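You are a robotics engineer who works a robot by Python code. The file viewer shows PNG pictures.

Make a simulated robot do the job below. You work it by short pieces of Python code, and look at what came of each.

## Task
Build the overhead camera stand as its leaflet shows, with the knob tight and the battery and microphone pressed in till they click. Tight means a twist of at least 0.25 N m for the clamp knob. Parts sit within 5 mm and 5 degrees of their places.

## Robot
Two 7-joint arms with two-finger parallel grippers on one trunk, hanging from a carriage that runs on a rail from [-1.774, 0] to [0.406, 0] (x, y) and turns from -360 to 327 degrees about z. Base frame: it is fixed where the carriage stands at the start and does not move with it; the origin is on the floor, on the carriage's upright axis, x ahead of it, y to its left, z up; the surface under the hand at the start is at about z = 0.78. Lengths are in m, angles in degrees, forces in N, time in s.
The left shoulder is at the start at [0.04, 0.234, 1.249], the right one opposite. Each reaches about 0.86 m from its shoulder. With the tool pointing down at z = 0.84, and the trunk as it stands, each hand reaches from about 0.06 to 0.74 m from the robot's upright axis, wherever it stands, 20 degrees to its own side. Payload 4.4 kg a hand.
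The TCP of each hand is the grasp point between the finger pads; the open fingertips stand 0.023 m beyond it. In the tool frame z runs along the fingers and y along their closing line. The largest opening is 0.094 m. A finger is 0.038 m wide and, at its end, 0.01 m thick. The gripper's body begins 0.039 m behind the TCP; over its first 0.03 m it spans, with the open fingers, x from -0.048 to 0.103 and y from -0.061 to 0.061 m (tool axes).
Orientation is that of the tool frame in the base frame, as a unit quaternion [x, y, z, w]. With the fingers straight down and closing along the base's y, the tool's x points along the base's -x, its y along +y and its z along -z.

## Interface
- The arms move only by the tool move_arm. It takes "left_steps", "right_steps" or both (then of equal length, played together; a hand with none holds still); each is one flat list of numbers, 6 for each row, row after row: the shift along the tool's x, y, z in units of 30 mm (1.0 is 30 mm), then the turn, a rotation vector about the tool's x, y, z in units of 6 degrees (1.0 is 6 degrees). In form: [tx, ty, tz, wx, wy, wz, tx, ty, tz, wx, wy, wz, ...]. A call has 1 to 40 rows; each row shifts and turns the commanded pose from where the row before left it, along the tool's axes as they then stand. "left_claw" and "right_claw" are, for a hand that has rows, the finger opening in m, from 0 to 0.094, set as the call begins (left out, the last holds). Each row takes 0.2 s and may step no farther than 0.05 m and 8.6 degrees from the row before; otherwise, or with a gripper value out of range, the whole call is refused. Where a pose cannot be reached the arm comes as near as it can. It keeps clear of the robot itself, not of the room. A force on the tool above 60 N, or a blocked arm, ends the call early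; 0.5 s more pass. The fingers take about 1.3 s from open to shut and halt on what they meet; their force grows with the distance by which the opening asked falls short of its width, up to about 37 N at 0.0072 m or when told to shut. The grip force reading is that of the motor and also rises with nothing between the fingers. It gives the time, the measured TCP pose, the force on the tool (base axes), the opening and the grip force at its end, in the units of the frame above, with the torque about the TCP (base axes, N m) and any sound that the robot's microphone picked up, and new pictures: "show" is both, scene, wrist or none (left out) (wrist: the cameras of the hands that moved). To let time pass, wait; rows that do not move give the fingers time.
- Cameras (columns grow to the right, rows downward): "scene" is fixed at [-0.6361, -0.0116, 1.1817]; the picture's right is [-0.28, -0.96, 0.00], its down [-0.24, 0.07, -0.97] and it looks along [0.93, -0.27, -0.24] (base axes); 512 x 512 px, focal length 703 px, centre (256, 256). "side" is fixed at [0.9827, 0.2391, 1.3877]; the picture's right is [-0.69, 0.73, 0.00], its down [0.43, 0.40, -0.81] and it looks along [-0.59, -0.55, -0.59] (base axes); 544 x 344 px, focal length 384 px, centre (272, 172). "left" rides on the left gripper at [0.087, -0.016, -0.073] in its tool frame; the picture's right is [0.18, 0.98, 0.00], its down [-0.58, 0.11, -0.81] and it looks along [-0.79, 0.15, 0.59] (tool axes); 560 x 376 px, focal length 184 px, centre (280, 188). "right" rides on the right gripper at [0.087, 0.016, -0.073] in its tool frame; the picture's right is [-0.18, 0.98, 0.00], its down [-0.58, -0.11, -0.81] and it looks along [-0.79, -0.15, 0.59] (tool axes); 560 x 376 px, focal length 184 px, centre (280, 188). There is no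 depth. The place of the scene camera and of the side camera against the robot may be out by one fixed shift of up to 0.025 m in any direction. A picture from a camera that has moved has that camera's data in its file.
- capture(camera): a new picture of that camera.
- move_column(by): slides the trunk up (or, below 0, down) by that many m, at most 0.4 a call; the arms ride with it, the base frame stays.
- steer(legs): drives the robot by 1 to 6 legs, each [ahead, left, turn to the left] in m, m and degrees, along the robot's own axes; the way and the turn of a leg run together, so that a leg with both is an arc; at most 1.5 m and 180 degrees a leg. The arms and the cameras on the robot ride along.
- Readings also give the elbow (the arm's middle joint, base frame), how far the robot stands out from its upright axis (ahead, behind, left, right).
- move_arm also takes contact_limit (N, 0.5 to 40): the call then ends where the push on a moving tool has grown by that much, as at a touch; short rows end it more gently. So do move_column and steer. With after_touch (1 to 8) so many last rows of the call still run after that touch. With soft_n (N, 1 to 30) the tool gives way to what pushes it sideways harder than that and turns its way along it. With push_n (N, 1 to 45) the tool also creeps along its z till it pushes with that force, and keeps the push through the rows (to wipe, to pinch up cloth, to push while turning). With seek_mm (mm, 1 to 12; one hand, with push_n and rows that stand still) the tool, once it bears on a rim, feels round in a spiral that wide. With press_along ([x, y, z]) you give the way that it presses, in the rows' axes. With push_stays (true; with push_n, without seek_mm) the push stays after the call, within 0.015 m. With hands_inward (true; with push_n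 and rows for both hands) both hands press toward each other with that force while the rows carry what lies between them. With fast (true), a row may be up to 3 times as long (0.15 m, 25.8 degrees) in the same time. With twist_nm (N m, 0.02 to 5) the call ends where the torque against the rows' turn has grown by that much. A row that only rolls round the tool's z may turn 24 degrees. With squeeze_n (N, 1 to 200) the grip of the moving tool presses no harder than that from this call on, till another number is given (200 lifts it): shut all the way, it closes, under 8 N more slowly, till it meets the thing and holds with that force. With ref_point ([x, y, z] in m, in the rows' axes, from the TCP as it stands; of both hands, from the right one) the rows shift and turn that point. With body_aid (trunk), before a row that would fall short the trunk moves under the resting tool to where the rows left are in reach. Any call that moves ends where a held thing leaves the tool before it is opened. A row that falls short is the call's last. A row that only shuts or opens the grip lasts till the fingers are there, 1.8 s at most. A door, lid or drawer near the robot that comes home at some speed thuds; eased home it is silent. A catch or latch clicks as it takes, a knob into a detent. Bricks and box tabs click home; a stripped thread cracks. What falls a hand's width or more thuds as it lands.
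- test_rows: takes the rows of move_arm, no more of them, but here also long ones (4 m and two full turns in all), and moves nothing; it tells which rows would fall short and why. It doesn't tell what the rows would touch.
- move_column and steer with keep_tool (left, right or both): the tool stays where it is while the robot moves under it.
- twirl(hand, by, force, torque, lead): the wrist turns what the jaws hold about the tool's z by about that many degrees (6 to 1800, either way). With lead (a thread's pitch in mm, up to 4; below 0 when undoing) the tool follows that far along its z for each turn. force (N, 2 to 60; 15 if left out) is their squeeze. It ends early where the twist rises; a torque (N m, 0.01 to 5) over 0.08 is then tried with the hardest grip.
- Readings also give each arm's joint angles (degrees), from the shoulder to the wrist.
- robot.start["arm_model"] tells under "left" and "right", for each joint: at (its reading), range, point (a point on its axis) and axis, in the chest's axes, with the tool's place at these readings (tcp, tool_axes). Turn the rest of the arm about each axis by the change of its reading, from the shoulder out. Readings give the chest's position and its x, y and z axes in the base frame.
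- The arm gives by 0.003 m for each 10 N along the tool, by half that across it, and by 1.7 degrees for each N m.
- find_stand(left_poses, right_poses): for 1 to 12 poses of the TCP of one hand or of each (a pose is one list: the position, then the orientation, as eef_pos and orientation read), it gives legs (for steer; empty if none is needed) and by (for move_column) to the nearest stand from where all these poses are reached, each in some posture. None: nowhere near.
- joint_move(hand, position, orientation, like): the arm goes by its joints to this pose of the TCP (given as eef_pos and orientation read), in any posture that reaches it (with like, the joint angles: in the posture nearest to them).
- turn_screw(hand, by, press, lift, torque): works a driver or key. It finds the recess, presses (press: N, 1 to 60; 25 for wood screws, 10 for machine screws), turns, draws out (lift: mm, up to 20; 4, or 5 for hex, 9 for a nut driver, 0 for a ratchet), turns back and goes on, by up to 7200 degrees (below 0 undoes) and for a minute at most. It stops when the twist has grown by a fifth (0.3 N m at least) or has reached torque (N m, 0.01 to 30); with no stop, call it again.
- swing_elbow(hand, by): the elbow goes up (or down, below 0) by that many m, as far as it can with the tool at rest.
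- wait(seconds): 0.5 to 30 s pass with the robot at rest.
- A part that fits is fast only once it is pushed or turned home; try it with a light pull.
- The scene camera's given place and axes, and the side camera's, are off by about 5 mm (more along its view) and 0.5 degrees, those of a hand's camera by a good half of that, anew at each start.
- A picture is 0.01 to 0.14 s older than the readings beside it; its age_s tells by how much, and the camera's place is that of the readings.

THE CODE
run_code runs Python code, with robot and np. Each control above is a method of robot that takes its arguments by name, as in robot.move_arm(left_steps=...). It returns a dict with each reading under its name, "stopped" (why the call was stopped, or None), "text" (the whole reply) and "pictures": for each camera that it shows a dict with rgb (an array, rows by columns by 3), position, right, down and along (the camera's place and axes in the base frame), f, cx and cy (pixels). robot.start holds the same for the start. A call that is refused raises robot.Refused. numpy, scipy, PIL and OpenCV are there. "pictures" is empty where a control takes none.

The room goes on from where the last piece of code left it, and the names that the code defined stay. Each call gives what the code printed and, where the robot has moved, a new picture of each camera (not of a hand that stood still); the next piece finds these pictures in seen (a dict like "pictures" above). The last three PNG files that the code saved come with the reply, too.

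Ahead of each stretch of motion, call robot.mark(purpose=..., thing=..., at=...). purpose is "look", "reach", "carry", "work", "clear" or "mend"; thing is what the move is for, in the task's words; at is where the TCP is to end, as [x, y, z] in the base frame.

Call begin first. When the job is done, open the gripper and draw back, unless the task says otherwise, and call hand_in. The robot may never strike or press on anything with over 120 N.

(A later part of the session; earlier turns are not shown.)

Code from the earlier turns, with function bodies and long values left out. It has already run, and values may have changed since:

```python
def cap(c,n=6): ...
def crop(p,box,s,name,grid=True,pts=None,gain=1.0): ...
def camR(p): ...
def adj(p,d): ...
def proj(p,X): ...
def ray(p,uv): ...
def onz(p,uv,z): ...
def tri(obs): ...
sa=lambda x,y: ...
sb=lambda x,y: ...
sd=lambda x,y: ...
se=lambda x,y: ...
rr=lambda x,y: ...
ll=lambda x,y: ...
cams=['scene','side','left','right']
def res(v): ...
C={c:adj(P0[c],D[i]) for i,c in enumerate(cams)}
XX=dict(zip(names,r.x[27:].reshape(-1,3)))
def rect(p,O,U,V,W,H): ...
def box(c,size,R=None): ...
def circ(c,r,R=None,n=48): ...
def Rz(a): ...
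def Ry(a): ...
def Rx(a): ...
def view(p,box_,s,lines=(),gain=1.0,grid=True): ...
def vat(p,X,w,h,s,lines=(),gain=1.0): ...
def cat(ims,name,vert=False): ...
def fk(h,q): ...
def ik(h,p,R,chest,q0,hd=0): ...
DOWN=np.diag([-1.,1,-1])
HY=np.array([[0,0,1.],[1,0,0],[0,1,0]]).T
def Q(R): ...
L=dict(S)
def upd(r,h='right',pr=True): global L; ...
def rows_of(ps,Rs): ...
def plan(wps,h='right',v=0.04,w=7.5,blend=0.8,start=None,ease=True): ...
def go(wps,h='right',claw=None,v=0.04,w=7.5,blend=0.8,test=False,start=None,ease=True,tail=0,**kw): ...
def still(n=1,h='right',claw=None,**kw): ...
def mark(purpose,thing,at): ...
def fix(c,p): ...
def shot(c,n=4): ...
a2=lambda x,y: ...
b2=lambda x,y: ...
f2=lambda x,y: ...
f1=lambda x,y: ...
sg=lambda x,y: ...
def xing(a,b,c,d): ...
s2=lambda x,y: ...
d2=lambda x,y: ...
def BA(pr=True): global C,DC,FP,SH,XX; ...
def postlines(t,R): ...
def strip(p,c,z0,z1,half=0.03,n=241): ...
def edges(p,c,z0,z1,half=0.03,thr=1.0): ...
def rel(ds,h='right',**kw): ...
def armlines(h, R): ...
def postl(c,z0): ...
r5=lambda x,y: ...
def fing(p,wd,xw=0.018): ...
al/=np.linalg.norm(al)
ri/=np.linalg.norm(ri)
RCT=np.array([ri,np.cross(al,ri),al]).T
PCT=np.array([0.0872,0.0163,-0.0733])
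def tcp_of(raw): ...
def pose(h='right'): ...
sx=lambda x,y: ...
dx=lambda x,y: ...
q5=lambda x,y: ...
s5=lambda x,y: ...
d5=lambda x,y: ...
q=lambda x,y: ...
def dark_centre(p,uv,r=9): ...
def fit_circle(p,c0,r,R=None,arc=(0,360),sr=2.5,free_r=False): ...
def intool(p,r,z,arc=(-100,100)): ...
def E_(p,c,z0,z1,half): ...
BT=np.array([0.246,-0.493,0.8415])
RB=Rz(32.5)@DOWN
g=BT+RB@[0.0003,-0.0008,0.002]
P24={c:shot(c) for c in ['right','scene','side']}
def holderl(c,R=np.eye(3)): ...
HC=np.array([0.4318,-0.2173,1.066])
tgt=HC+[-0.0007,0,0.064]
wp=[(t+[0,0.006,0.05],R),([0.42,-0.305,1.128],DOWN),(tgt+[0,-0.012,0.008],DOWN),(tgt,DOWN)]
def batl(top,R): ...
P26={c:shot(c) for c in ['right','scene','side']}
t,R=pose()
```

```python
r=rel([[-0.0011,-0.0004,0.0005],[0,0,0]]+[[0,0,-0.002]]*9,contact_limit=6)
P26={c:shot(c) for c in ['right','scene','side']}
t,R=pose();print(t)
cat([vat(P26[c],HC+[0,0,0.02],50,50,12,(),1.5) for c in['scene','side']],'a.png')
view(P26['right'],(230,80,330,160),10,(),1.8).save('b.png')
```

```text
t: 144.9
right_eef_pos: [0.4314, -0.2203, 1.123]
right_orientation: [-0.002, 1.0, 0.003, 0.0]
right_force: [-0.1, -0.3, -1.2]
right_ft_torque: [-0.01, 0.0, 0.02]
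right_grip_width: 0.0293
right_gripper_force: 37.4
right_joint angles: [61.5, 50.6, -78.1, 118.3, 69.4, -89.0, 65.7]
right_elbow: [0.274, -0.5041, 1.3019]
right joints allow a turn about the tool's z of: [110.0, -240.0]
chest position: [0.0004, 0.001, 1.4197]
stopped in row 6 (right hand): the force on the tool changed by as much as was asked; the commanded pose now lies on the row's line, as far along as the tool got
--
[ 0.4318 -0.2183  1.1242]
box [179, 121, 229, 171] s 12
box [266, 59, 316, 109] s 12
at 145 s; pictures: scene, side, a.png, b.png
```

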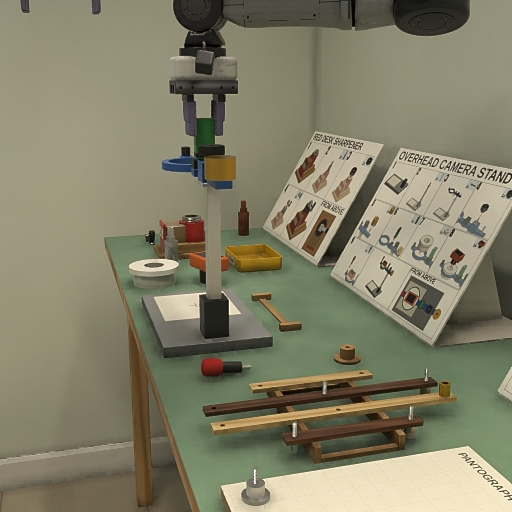

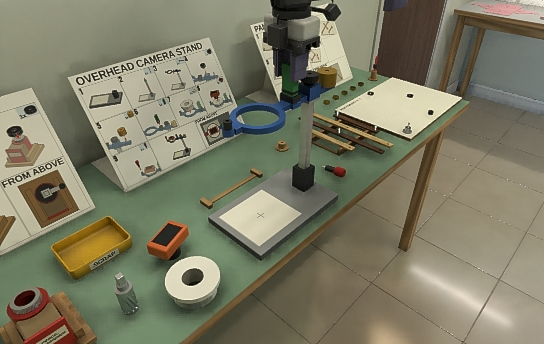

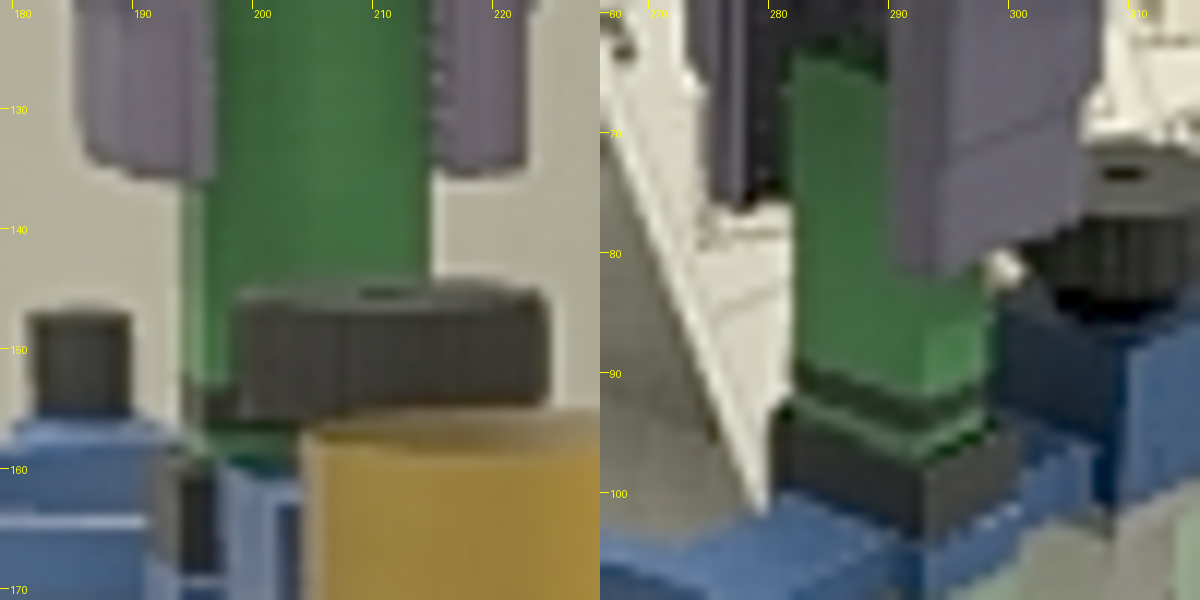

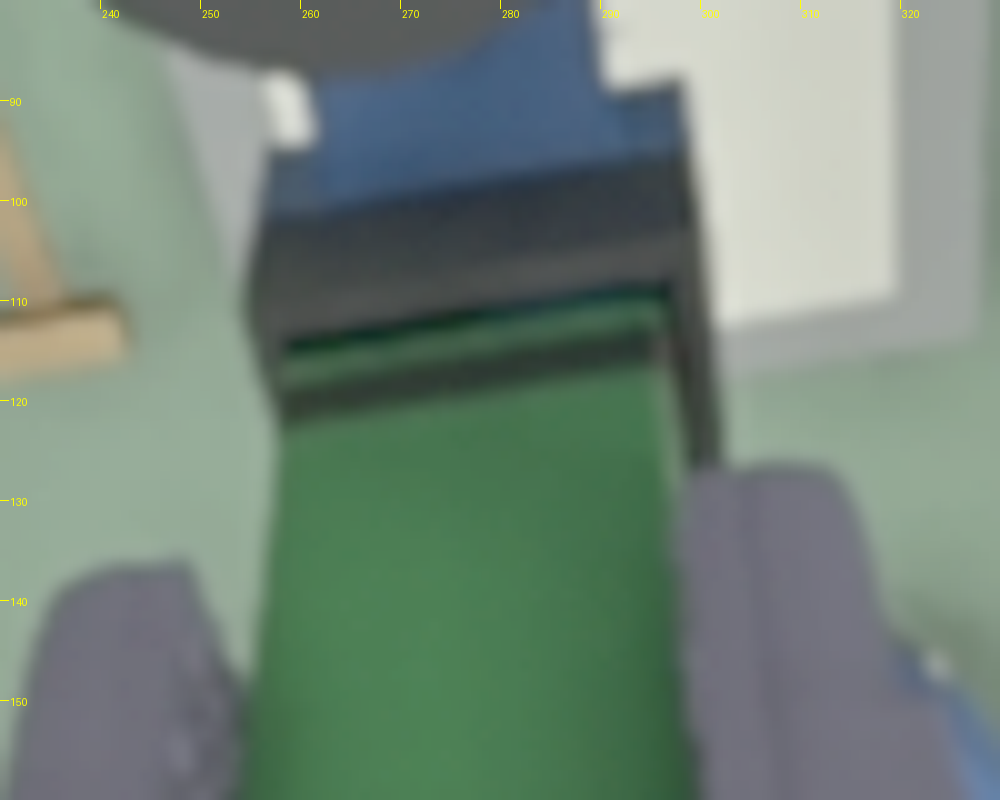

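```python
mark('work','battery',t-[0,0,0.014])
r=still(3,push_n=22,seek_mm=3)
P27={c:shot(c) for c in ['right','scene','side']}
t,R=pose();print(t)
cat([vat(P27[c],HC+[0,0,0.02],50,50,12,(),1.5) for c in['scene','side']],'a.png')
view(P27['right'],(230,80,330,200),9,(),1.8).save('b.png')
```

```text
t: 149.3
right_eef_pos: [0.4352, -0.2175, 1.1084]
right_orientation: [-0.002, 1.0, 0.001, 0.003]
right_force: [0.4, -0.3, 2.6]
right_mean force: [1.02, 0.07, 7.56]
right_ft_torque: [-0.06, 0.1, -0.01]
right_grip_width: 0.0293
right_gripper_force: 36.8
right_joint angles: [60.1, 50.0, -78.5, 117.1, 67.5, -87.8, 65.4]
right_elbow: [0.2722, -0.4981, 1.2933]
right joints allow a turn about the tool's z of: [110.0, -240.0]
the right tool went since the first touch: [0.0021, 0.001, -0.0062]
chest position: [0.0007, 0.0009, 1.4195]
heard: snap
stopped in row 3 (right hand): it sank and bears again, or is held from two sides; the commanded pose is now the measured one
--
[ 0.434  -0.2163  1.1099]
box [179, 121, 229, 171] s 12
box [266, 59, 316, 109] s 12
at 149 s; pictures: scene, right, side, a.png, b.png
```

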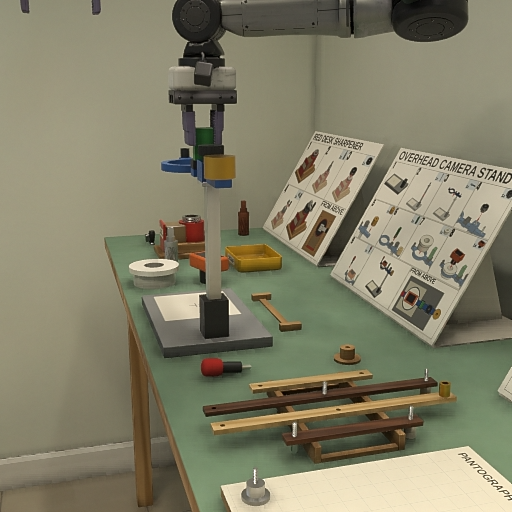

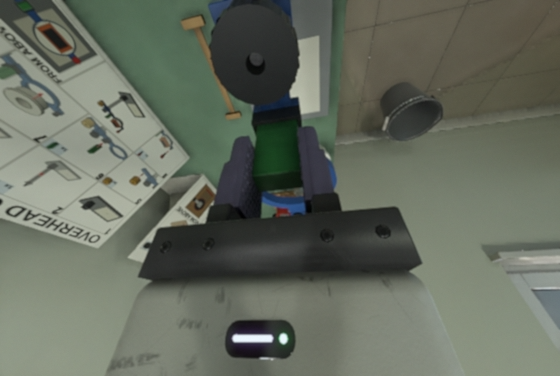

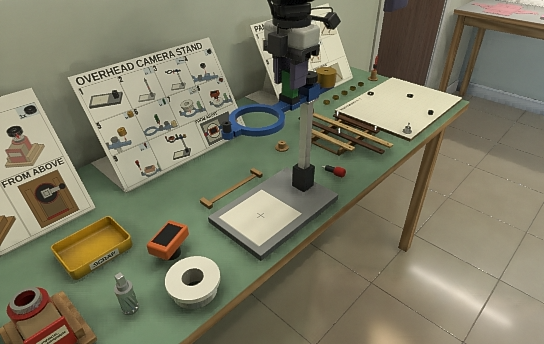

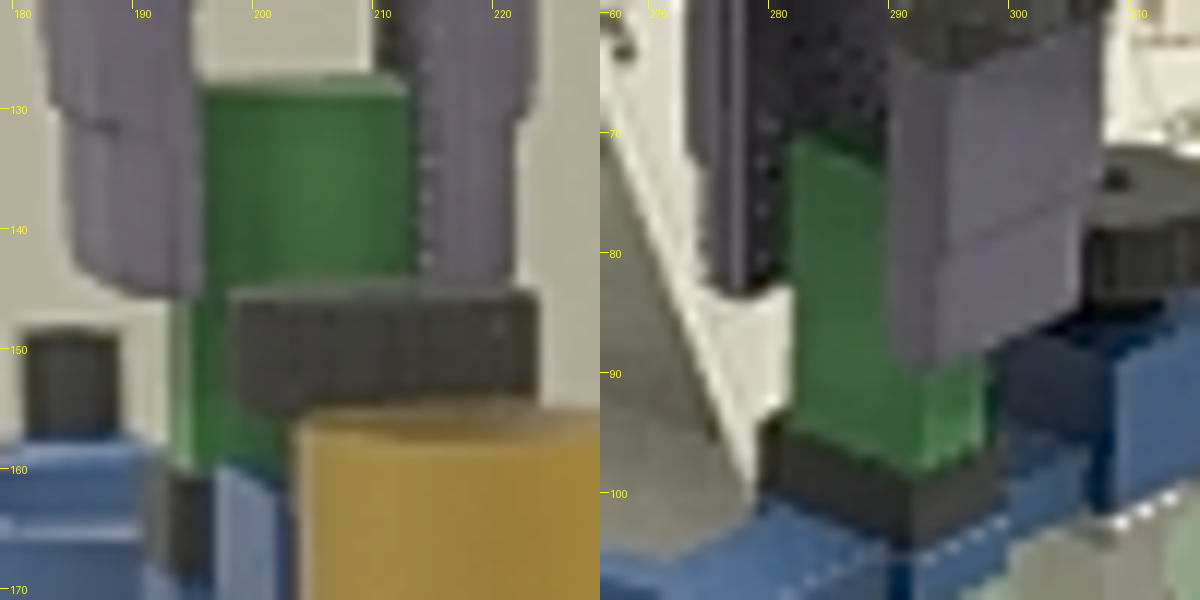

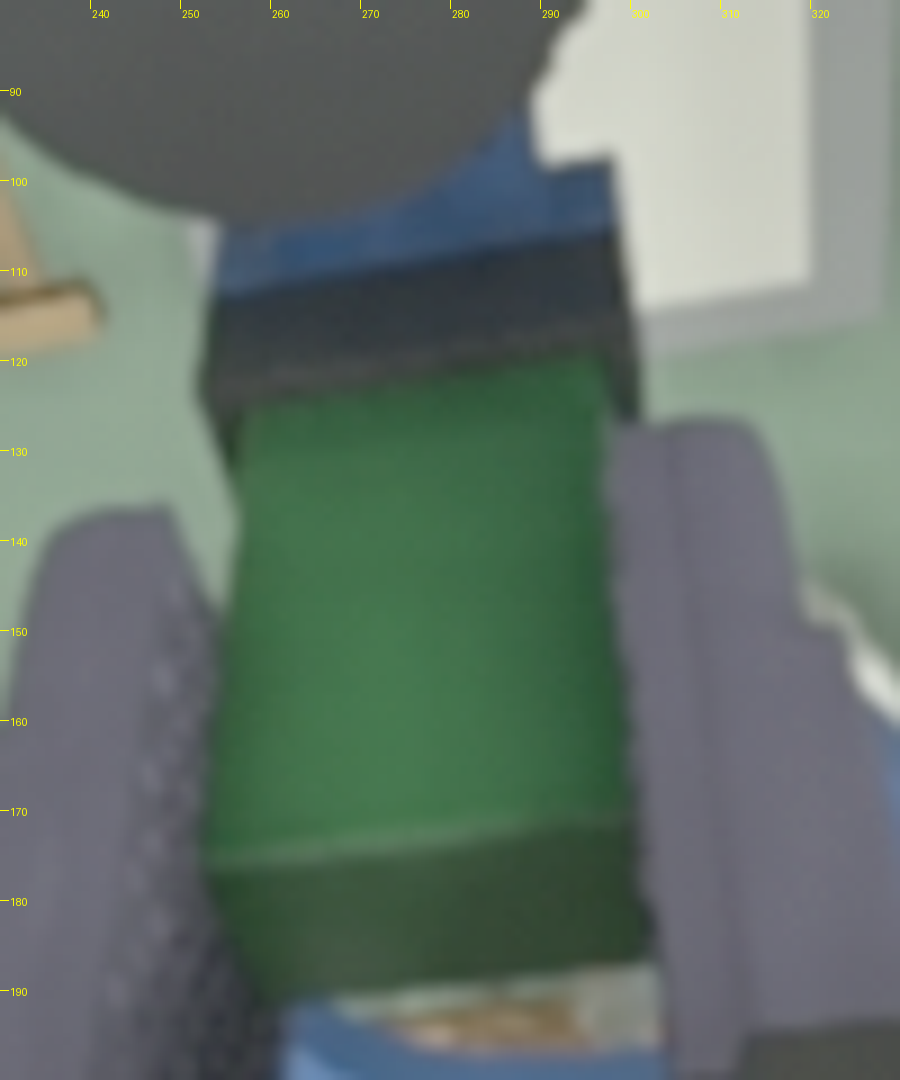

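```python
r=rel([[0,0,0.0006]]*4+[[0,0,0]]*3)
p=shot('right');print(pose()[0])
cat([view(P27['right'],(240,90,320,150),7,(),1.8),view(p,(240,90,320,150),7,(),1.8)],'b.png')
```

```text
t: 150.8
right_eef_pos: [0.4339, -0.217, 1.1081]
right_orientation: [-0.002, 1.0, 0.001, 0.004]
right_force: [0.3, -0.2, -2.3]
right_mean force: [-1.2, 0.01, -2.53]
right_ft_torque: [-0.01, 0.08, 0.0]
right_grip_width: 0.0293
right_gripper_force: 37.0
right_joint angles: [60.1, 50.0, -78.5, 117.2, 67.4, -87.8, 65.4]
right_elbow: [0.2738, -0.5018, 1.297]
right joints allow a turn about the tool's z of: [110.0, -240.0]
chest position: [0.0003, 0.001, 1.4197]
--
[ 0.4335 -0.2165  1.1106]
at 151 s; pictures: scene, side, b.png
```

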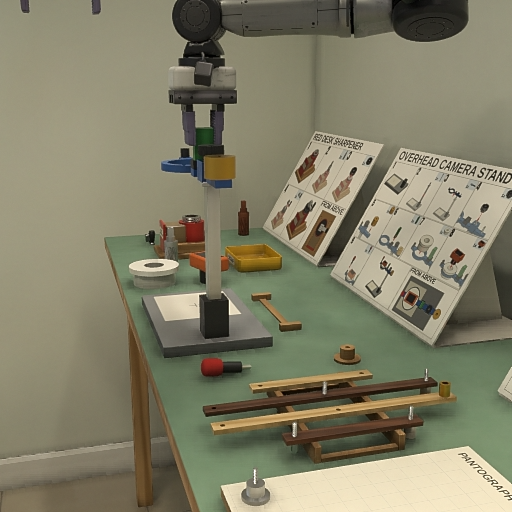

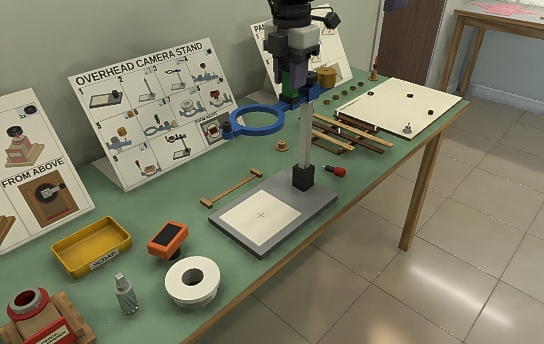

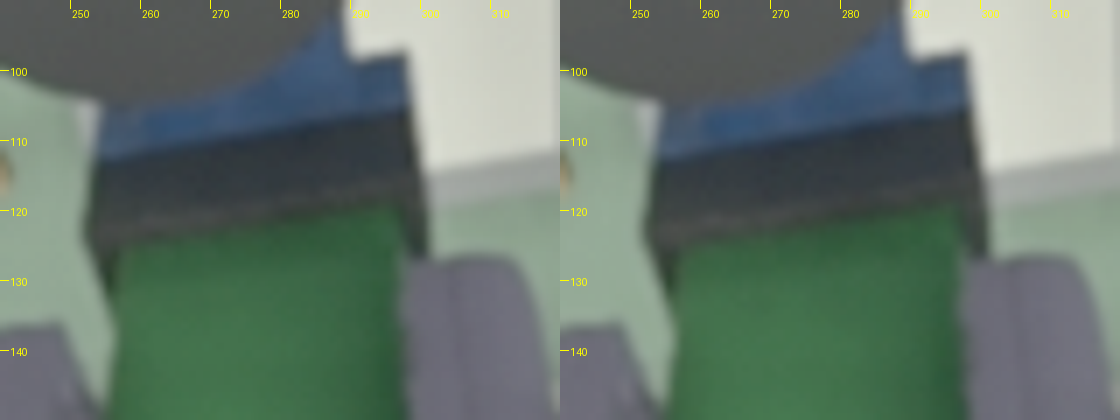

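```python
RG=XX['ring'].copy();CM=XX['cam'].copy();print(RG,CM)
P28={c:shot(c) for c in cams}
for nm,p,arc in[('scene',P28['scene'],(0,360)),('side',P28['side'],(0,360)),('left',P28['left'],(0,360)),('left0',C['left'],(20,240))]:
    print(nm,fit_circle(p,RG,0.047,arc=arc,free_r=True,sr=1.5),fit_circle(p,RG,0.019,arc=arc,free_r=True,sr=1.5))
Lr=circ(RG,0.048)+circ(RG-[0,0,0.008],0.048)+circ(RG,0.019)+circ([*RG[:2],0.782],0.04)
Lc=box(CM-[0,0,0.013],[0.084,0.048,0.026],Rz(14))+circ([*CM[:2],0.782],0.018)
cat([vat(P28['scene'],(RG+CM)/2-[0,0,0.02],130,60,9,Lr+Lc,1.2),vat(P28['left'],(RG+CM)/2-[0,0,0.02],100,70,9,Lr+Lc,1.2)],'a.png',True)
vat(P28['side'],(RG+CM)/2-[0,0,0.02],160,130,7,Lr+Lc,1.2).save('b.png')
print('bottle',tri([(P28['scene'],np.array([170,227.])),(P28['side'],np.array([119,276.]))]))
```

```text
[ 0.7463 -0.173   0.8185] [ 0.7245 -0.2831  0.8359]
scene (array([ 0.7479, -0.1729,  0.8185]), np.float64(0.050505908654604796), np.float64(0.10981328532746003)) (array([ 0.7475, -0.1728,  0.8185]), np.float64(0.01965883219583487), np.float64(0.1403421083157778))
side (array([ 0.7466, -0.1732,  0.8185]), np.float64(0.05032194881881171), np.float64(0.21052194842110547)) (array([ 0.7466, -0.1732,  0.8185]), np.float64(0.019981891469808895), np.float64(0.1215020693964133))
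left (array([ 0.7484, -0.1713,  0.8185]), np.float64(0.05116913685299074), np.float64(0.1393927949098271)) (array([ 0.7486, -0.1716,  0.8185]), np.float64(0.01889398415904961), np.float64(0.07050418626063085))
left0 (array([ 0.747 , -0.1731,  0.8185]), np.float64(0.05098871915335013), np.float64(0.15190823028487296)) (array([ 0.7476, -0.1733,  0.8185]), np.float64(0.019152102356595434), np.float64(0.08563050672039953))
box [117, 240, 247, 300] s 9
box [146, 44, 246, 114] s 9
box [101, 197, 261, 327] s 7
bottle (array([ 0.8526, -0.2245,  0.8731]), np.float64(0.03492780477648694))
at 151 s; pictures: a.png, b.png
```

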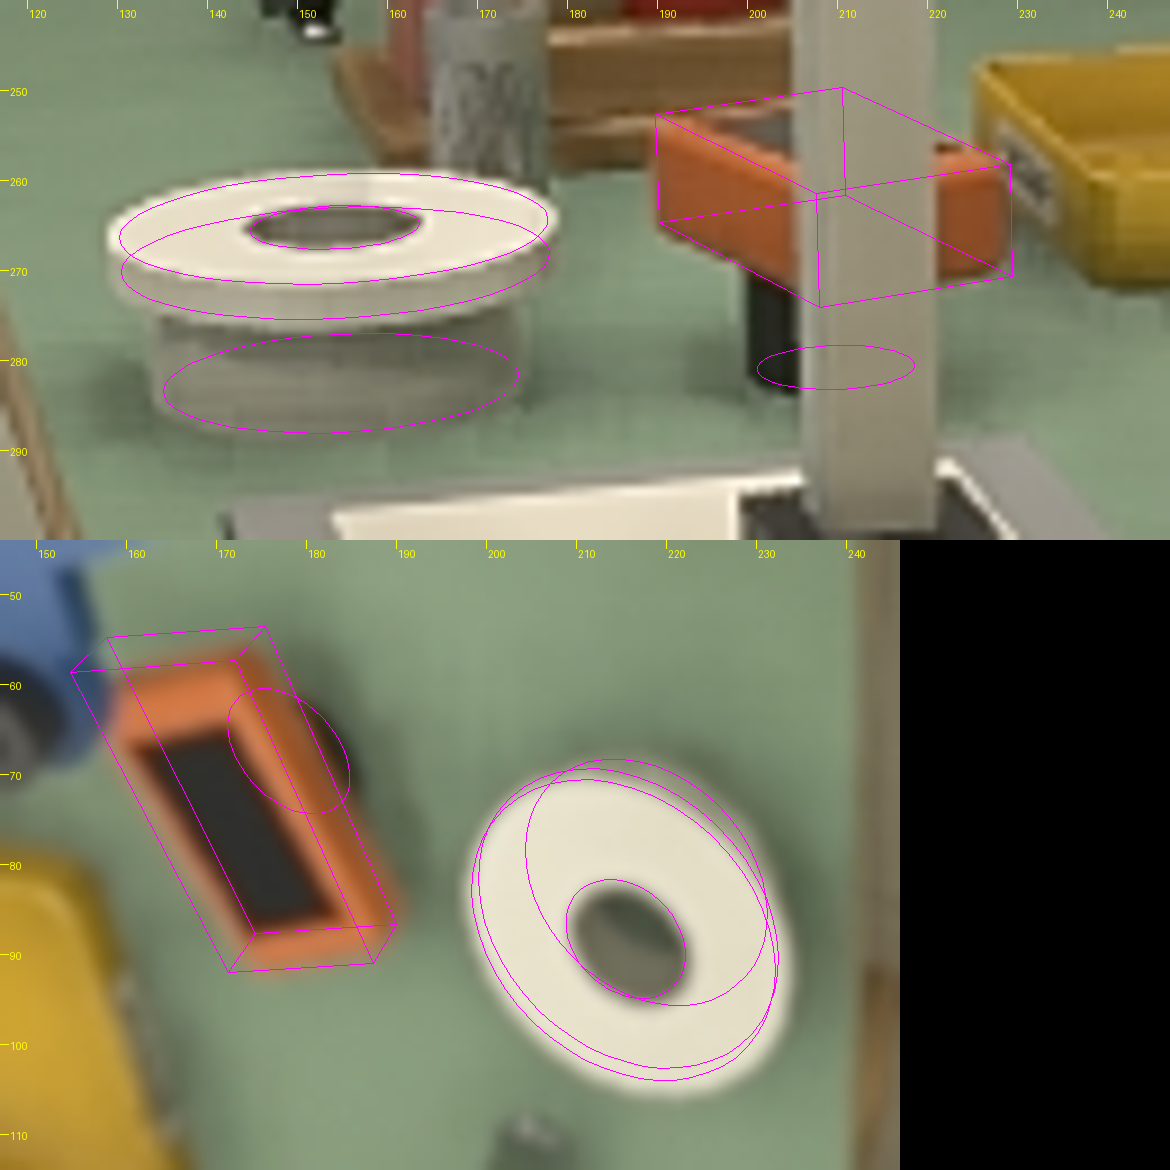

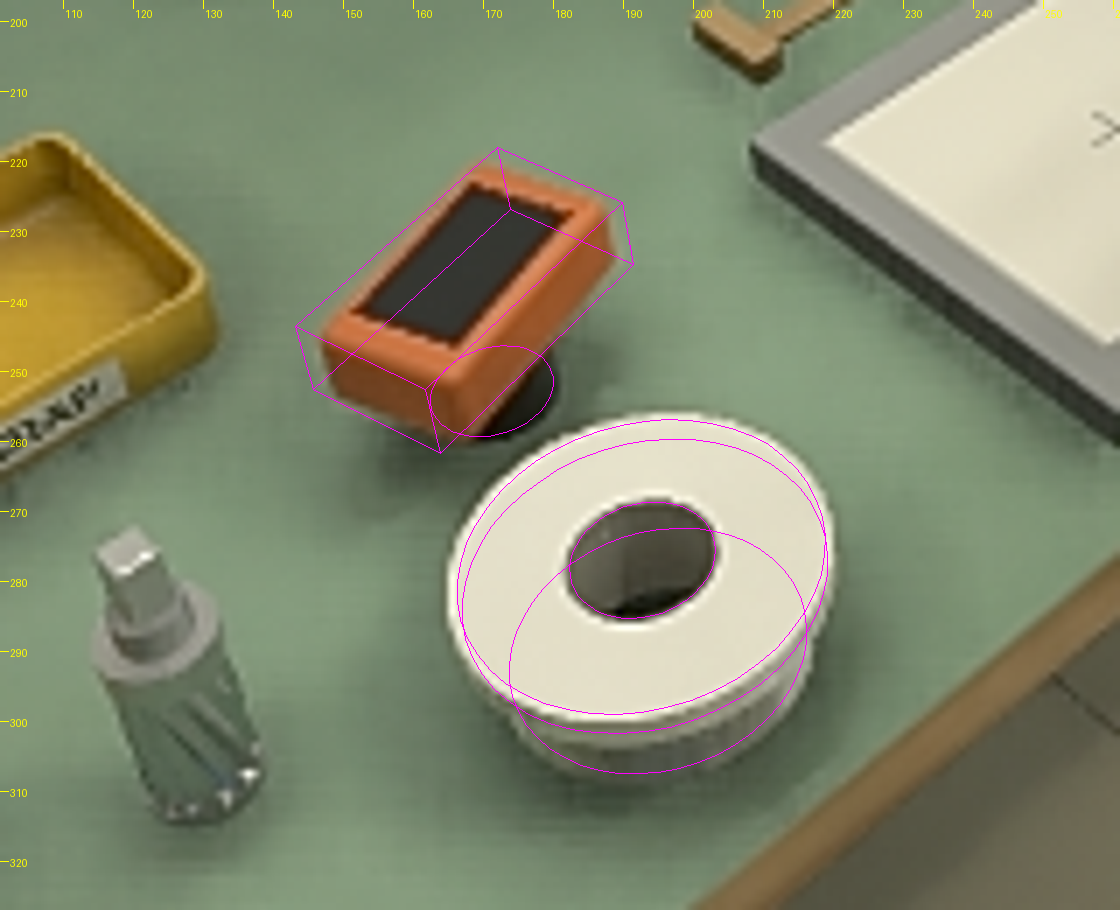

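```python
alL=al*[1,-1,1];riL=ri*[-1,1,1];riL=riL-alL*(alL@riL);riL/=np.linalg.norm(riL)
RCTs={'right':RCT,'left':np.array([riL,np.cross(alL,riL),alL]).T};PCTs={'right':PCT,'left':PCT*[1,-1,1]}
def tcp_of(raw,h='right'):
    R=camR(raw)@RCTs[h].T;return raw['position']-R@PCTs[h],R
def pose(h='right'): return tcp_of(robot.capture(camera=h)['pictures'][h],h)
def shot(c,n=4):
    p=cap(c,n)
    if c in('left','right'):p['tcp']=tcp_of(p,c)
    return fix(c,p)
print(pose('left'),L['left_eef_pos'])
ch=np.array([0.27,0,1.42]);q=np.array(L['left_joint angles'])
for n,p_,R_ in[('ring',[0.767,-0.152,0.832],Rz(-45)@DOWN),('rtop',[0.547,-0.196,1.12],Rz(-45)@DOWN),('cam',[0.7245,-0.283,0.836],Rz(14)@DOWN),('ctop',[0.526,-0.2165,1.13],DOWN)]:
    q,e,pts=ik('left',p_,R_,ch,q,-50);print(n,q.round(0),round(e,2),pts[3].round(2))
q=np.array(L['right_joint angles'])
for n,p_,R_ in[('mic',[0.26,-0.2,0.805],Rz(-90)@DOWN),('mid',[0.33,-0.36,0.95],Rx(45)@Rz(-90)@DOWN),('mtop',[0.60,-0.225,1.13],HY)]:
    q,e,pts=ik('right',p_,R_,ch,q,-50);print(n,q.round(0),round(e,2),pts[3].round(2))
t,R=pose()
mark('clear','battery',t+[0,0,0.06])
still(1,claw=0.055)
go([(t+[0,0,0.06],R)])
mark('reach','ring light',[0.767,-0.152,0.832])
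r=robot.steer(legs=[[0.27,0,0],[0,0,-50]]);upd(r,pr=False);print(r['text'])
```

```text
(array([ 0.5417, -0.0219,  1.3062]), array([[-1.    , -0.0002,  0.0008],
       [-0.0002,  1.    , -0.    ],
       [-0.0008, -0.    , -1.    ]])) [0.541, -0.0216, 1.3061]
ring [ 34.  40. -74.  78.  51. -61.  48.] 0.0 [0.76 0.12 1.17]
rtop [ 68.  33. -94. 131.  66. -90. 103.] 0.0 [0.81 0.   1.29]
cam [ 47.  22. -89.  61.  60. -59. 111.] 0.0 [ 0.73 -0.01  1.18]
ctop [ 68.  28. -92. 128.  67. -92. 150.] 0.0 [ 0.79 -0.03  1.29]
mic [  7.  36. -82. 105.  13. -71. 119.] 0.0 [-0.   -0.34  1.1 ]
mid [ 24.  43. -58.  98.  89. -83.  78.] 0.0 [ 0.02 -0.43  1.16]
mtop [ 39.   5. -57.  73. 124. -89.  93.] 0.0 [ 0.27 -0.37  1.14]
t: 151.8
right_eef_pos: [0.4349, -0.2161, 1.1093]
right_orientation: [-0.002, 1.0, 0.001, 0.004]
right_force: [-0.5, 0.3, 0.9]
right_mean force: [-0.41, -0.31, -1.22]
right_ft_torque: [-0.01, -0.02, -0.02]
right_grip_width: 0.055
right_gripper_force: 0.0
right_joint angles: [60.2, 49.9, -78.4, 117.1, 67.5, -87.9, 65.4]
right_elbow: [0.2719, -0.4978, 1.2925]
right joints allow a turn about the tool's z of: [110.0, -240.0]
chest position: [0.0005, 0.001, 1.4198]
--
t: 152.9
right_eef_pos: [0.4324, -0.2167, 1.1692]
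right_orientation: [-0.002, 1.0, 0.001, 0.004]
right_force: [-0.1, -0.4, 0.8]
right_ft_torque: [0.02, 0.0, 0.01]
right_grip_width: 0.055
right_gripper_force: 0.0
right_joint angles: [64.9, 50.8, -74.7, 121.1, 73.8, -93.8, 67.4]
right_elbow: [0.2793, -0.5089, 1.3158]
right joints allow a turn about the tool's z of: [110.0, -240.0]
chest position: [0.0005, 0.001, 1.4197]
--
t: 157.1
left_eef_pos: [0.602, -0.4269, 1.3041]
left_orientation: [0.422, 0.907, -0.001, 0.0]
left_force: [0.5, -0.8, 0.4]
left_ft_torque: [0.02, -0.04, 0.02]
left_grip_width: 0.0939
left_gripper_force: 0.1
left_joint angles: [75.3, 6.1, -60.4, 83.5, 70.5, -115.1, 69.1]
left_elbow: [0.7177, -0.1505, 1.3394]
right_eef_pos: [0.3825, -0.4706, 1.1685]
right_orientation: [0.42, 0.908, -0.001, 0.004]
right_force: [0.0, 0.6, 0.0]
right_ft_torque: [0.03, 0.02, 0.0]
right_grip_width: 0.055
right_gripper_force: 0.0
right_joint angles: [64.8, 50.8, -74.7, 121.0, 73.8, -93.7, 67.3]
right_elbow: [0.064, -0.5395, 1.3193]
trunk travel left (down, up): [-0.557, 0.213]
robot x, y, heading: [0.2699, 0.0007, -49.6]
stands out: [0.591, 0.094, 0.323, 0.579]
chest position: [0.2683, 0.0001, 1.421]
chest axes: [[0.6464, -0.763, 0.0001], [0.763, 0.6464, 0.0002], [-0.0002, -0.0001, 1.0]]
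at 157 s; pictures: scene, right, left, side
```

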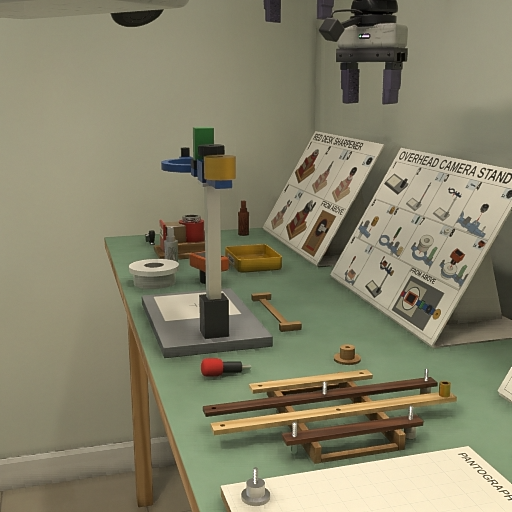

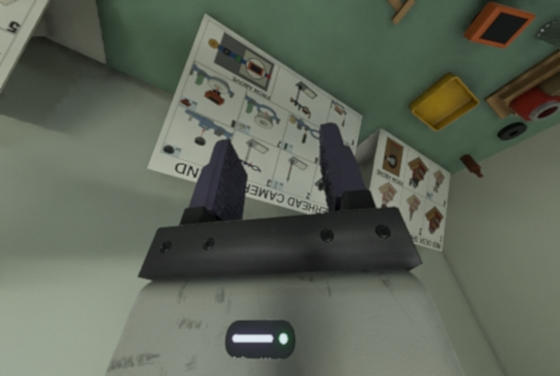

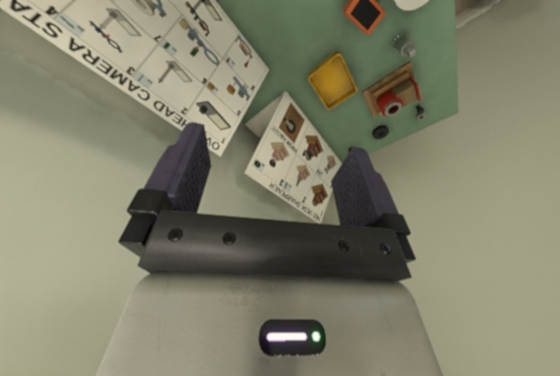

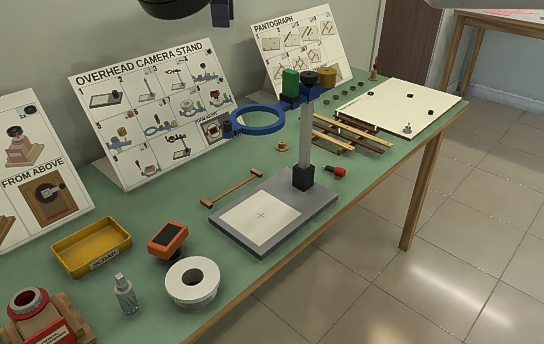

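```python
P29={c:shot(c) for c in cams}
RG=np.array([0.7468,-0.173,0.8185]);RR=Rz(-45)@DOWN
g=RG+RR@[0,0.0305,0]+[0,0,0.0145]
wp=[([0.72,-0.25,1.16],RR),(g+[0,0,0.13],RR),(g+[0,0,0.02],RR)]
mark('reach','ring light',g)
def ringl(c,R=np.eye(3)): return circ(c,0.0502,R)+circ(c,0.02,R)+circ(c-R@[0,0,0.0095],0.0502,R)+circ(c-R@[0,0,0.0365],0.0415,R)
if go(wp,'left',test=True):
    go(wp,'left',claw=0.05,tail=2)
    P30={c:shot(c) for c in ['left','scene','side']}
    t,R=pose('left');print(t,R)
    fl=fing(P30['left'],L['left_grip_width'])
    view(P30['left'],(130,70,400,240),5,ringl(RG)+fl,1.2).save('a.png')
    cat([vat(P30['scene'],t,70,70,9,fl+ringl(RG),1.5),vat(P30['side'],t,70,70,9,fl+ringl(RG),1.5)],'b.png')
```

```text
16 rows: every row is in reach
t: 160.7
left_eef_pos: [0.7651, -0.1544, 0.8533]
left_orientation: [0.383, 0.924, 0.0, 0.0]
left_force: [-0.4, 0.6, 0.1]
left_mean force: [0.69, -0.26, -0.82]
left_ft_torque: [-0.02, -0.01, -0.02]
left_grip_width: 0.0496
left_gripper_force: 0.1
left_joint angles: [43.6, 42.5, -88.3, 82.1, 56.7, -57.4, 53.6]
left_elbow: [0.7805, 0.1094, 1.2056]
left joints allow a turn about the tool's z of: [240.0, -180.0]
chest position: [0.2682, 0.0001, 1.4205]
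--
[ 0.7669 -0.1535  0.853 ] [[-0.7049  0.7093 -0.0001]
 [ 0.7093  0.7049 -0.0001]
 [ 0.     -0.0002 -1.    ]]
box [107, 212, 177, 282] s 9
box [153, 242, 223, 312] s 9
at 161 s; pictures: scene, left, side, a.png, b.png
```

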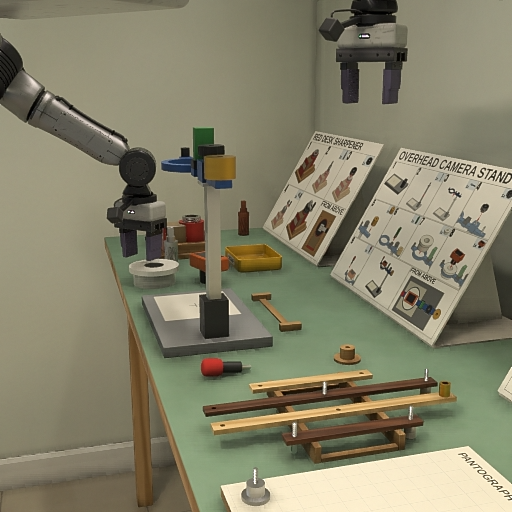

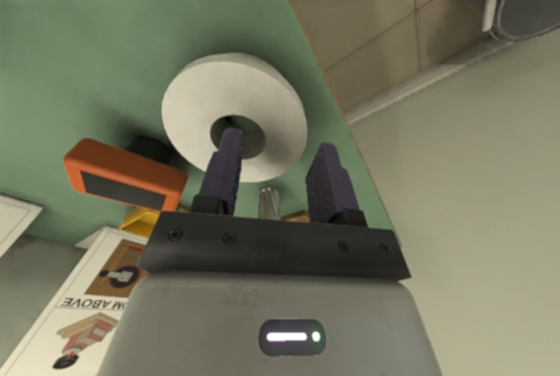

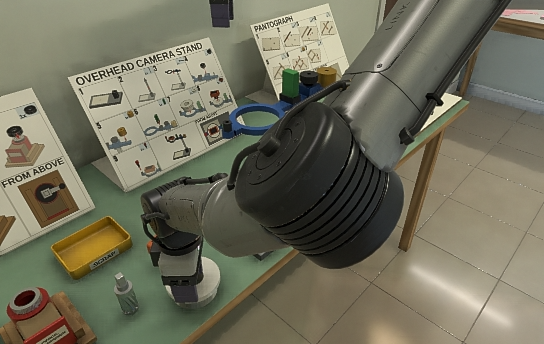

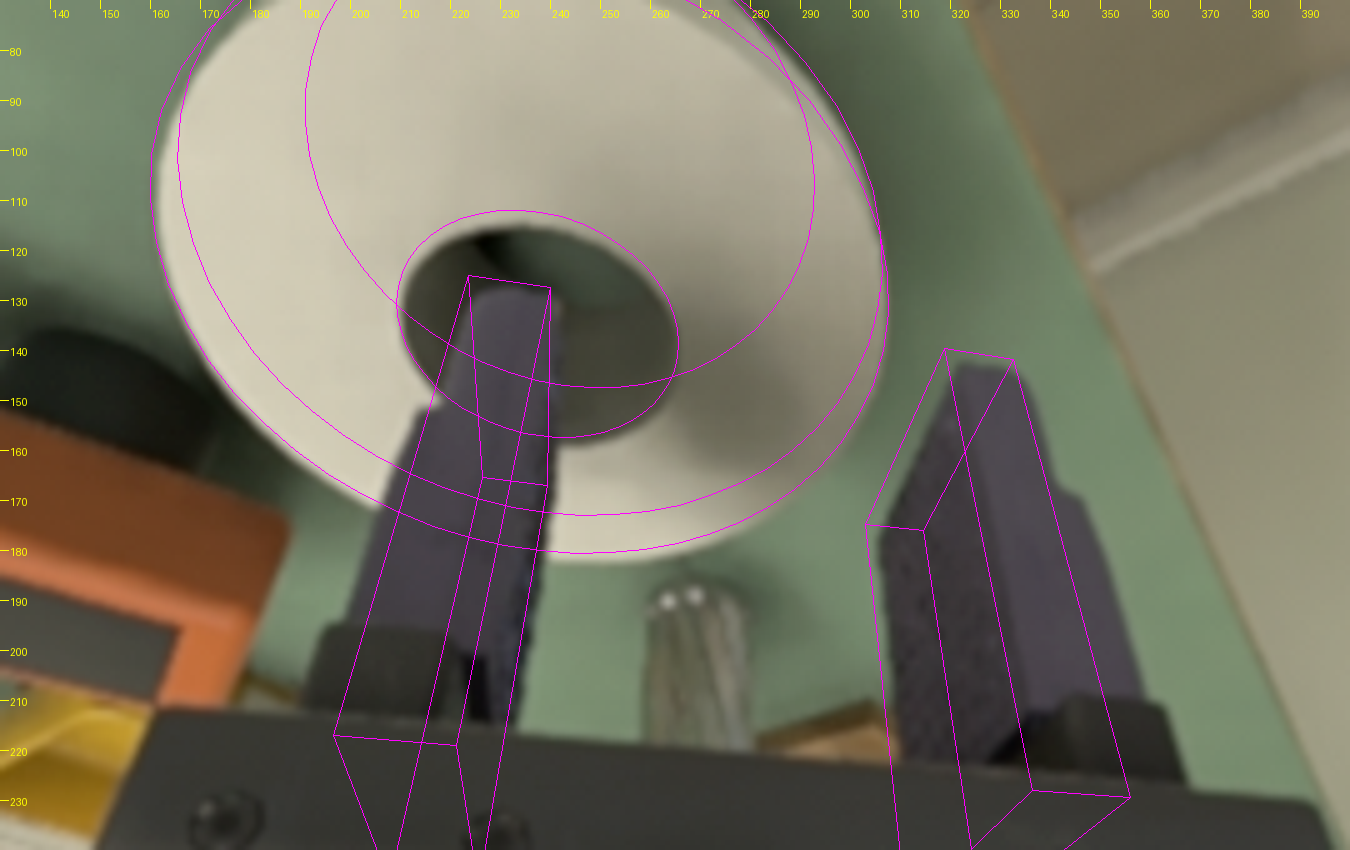

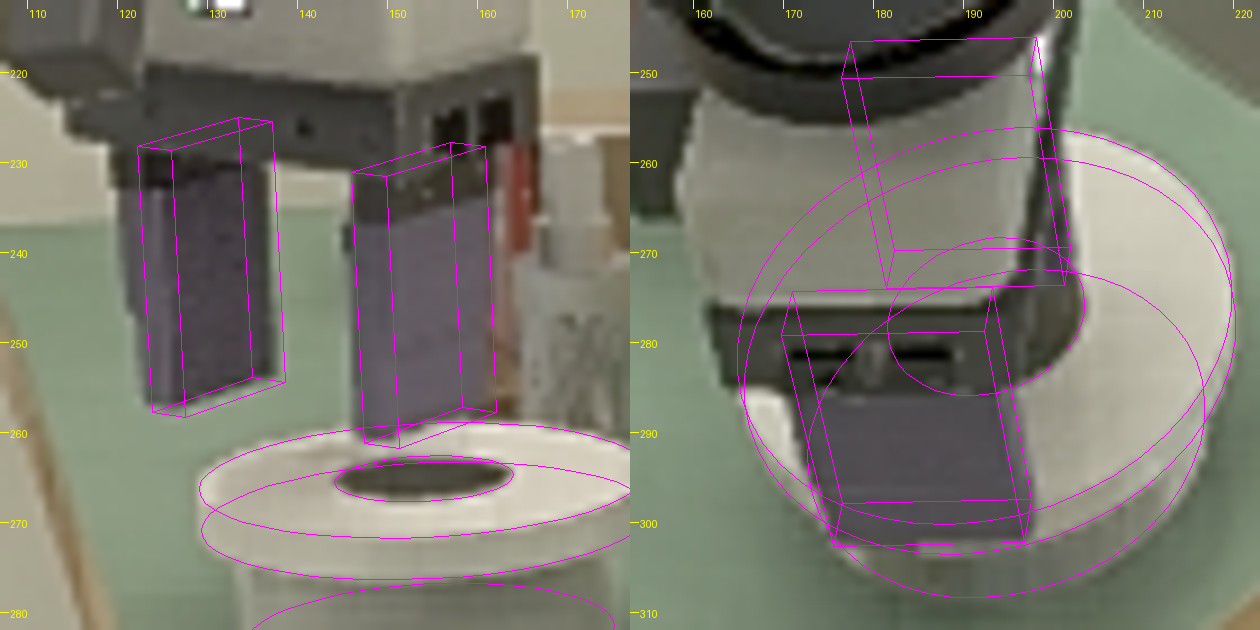

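```python
view(P29['left'],(130,110,420,270),5,(),1.8).save('a.png')
view(P29['right'],(140,110,430,270),5,(),1.8).save('b.png')
view(P30['left'],(180,110,380,230),7,(),1.8).save('c.png')
```

```text
at 161 s; pictures: a.png, b.png, c.png
```

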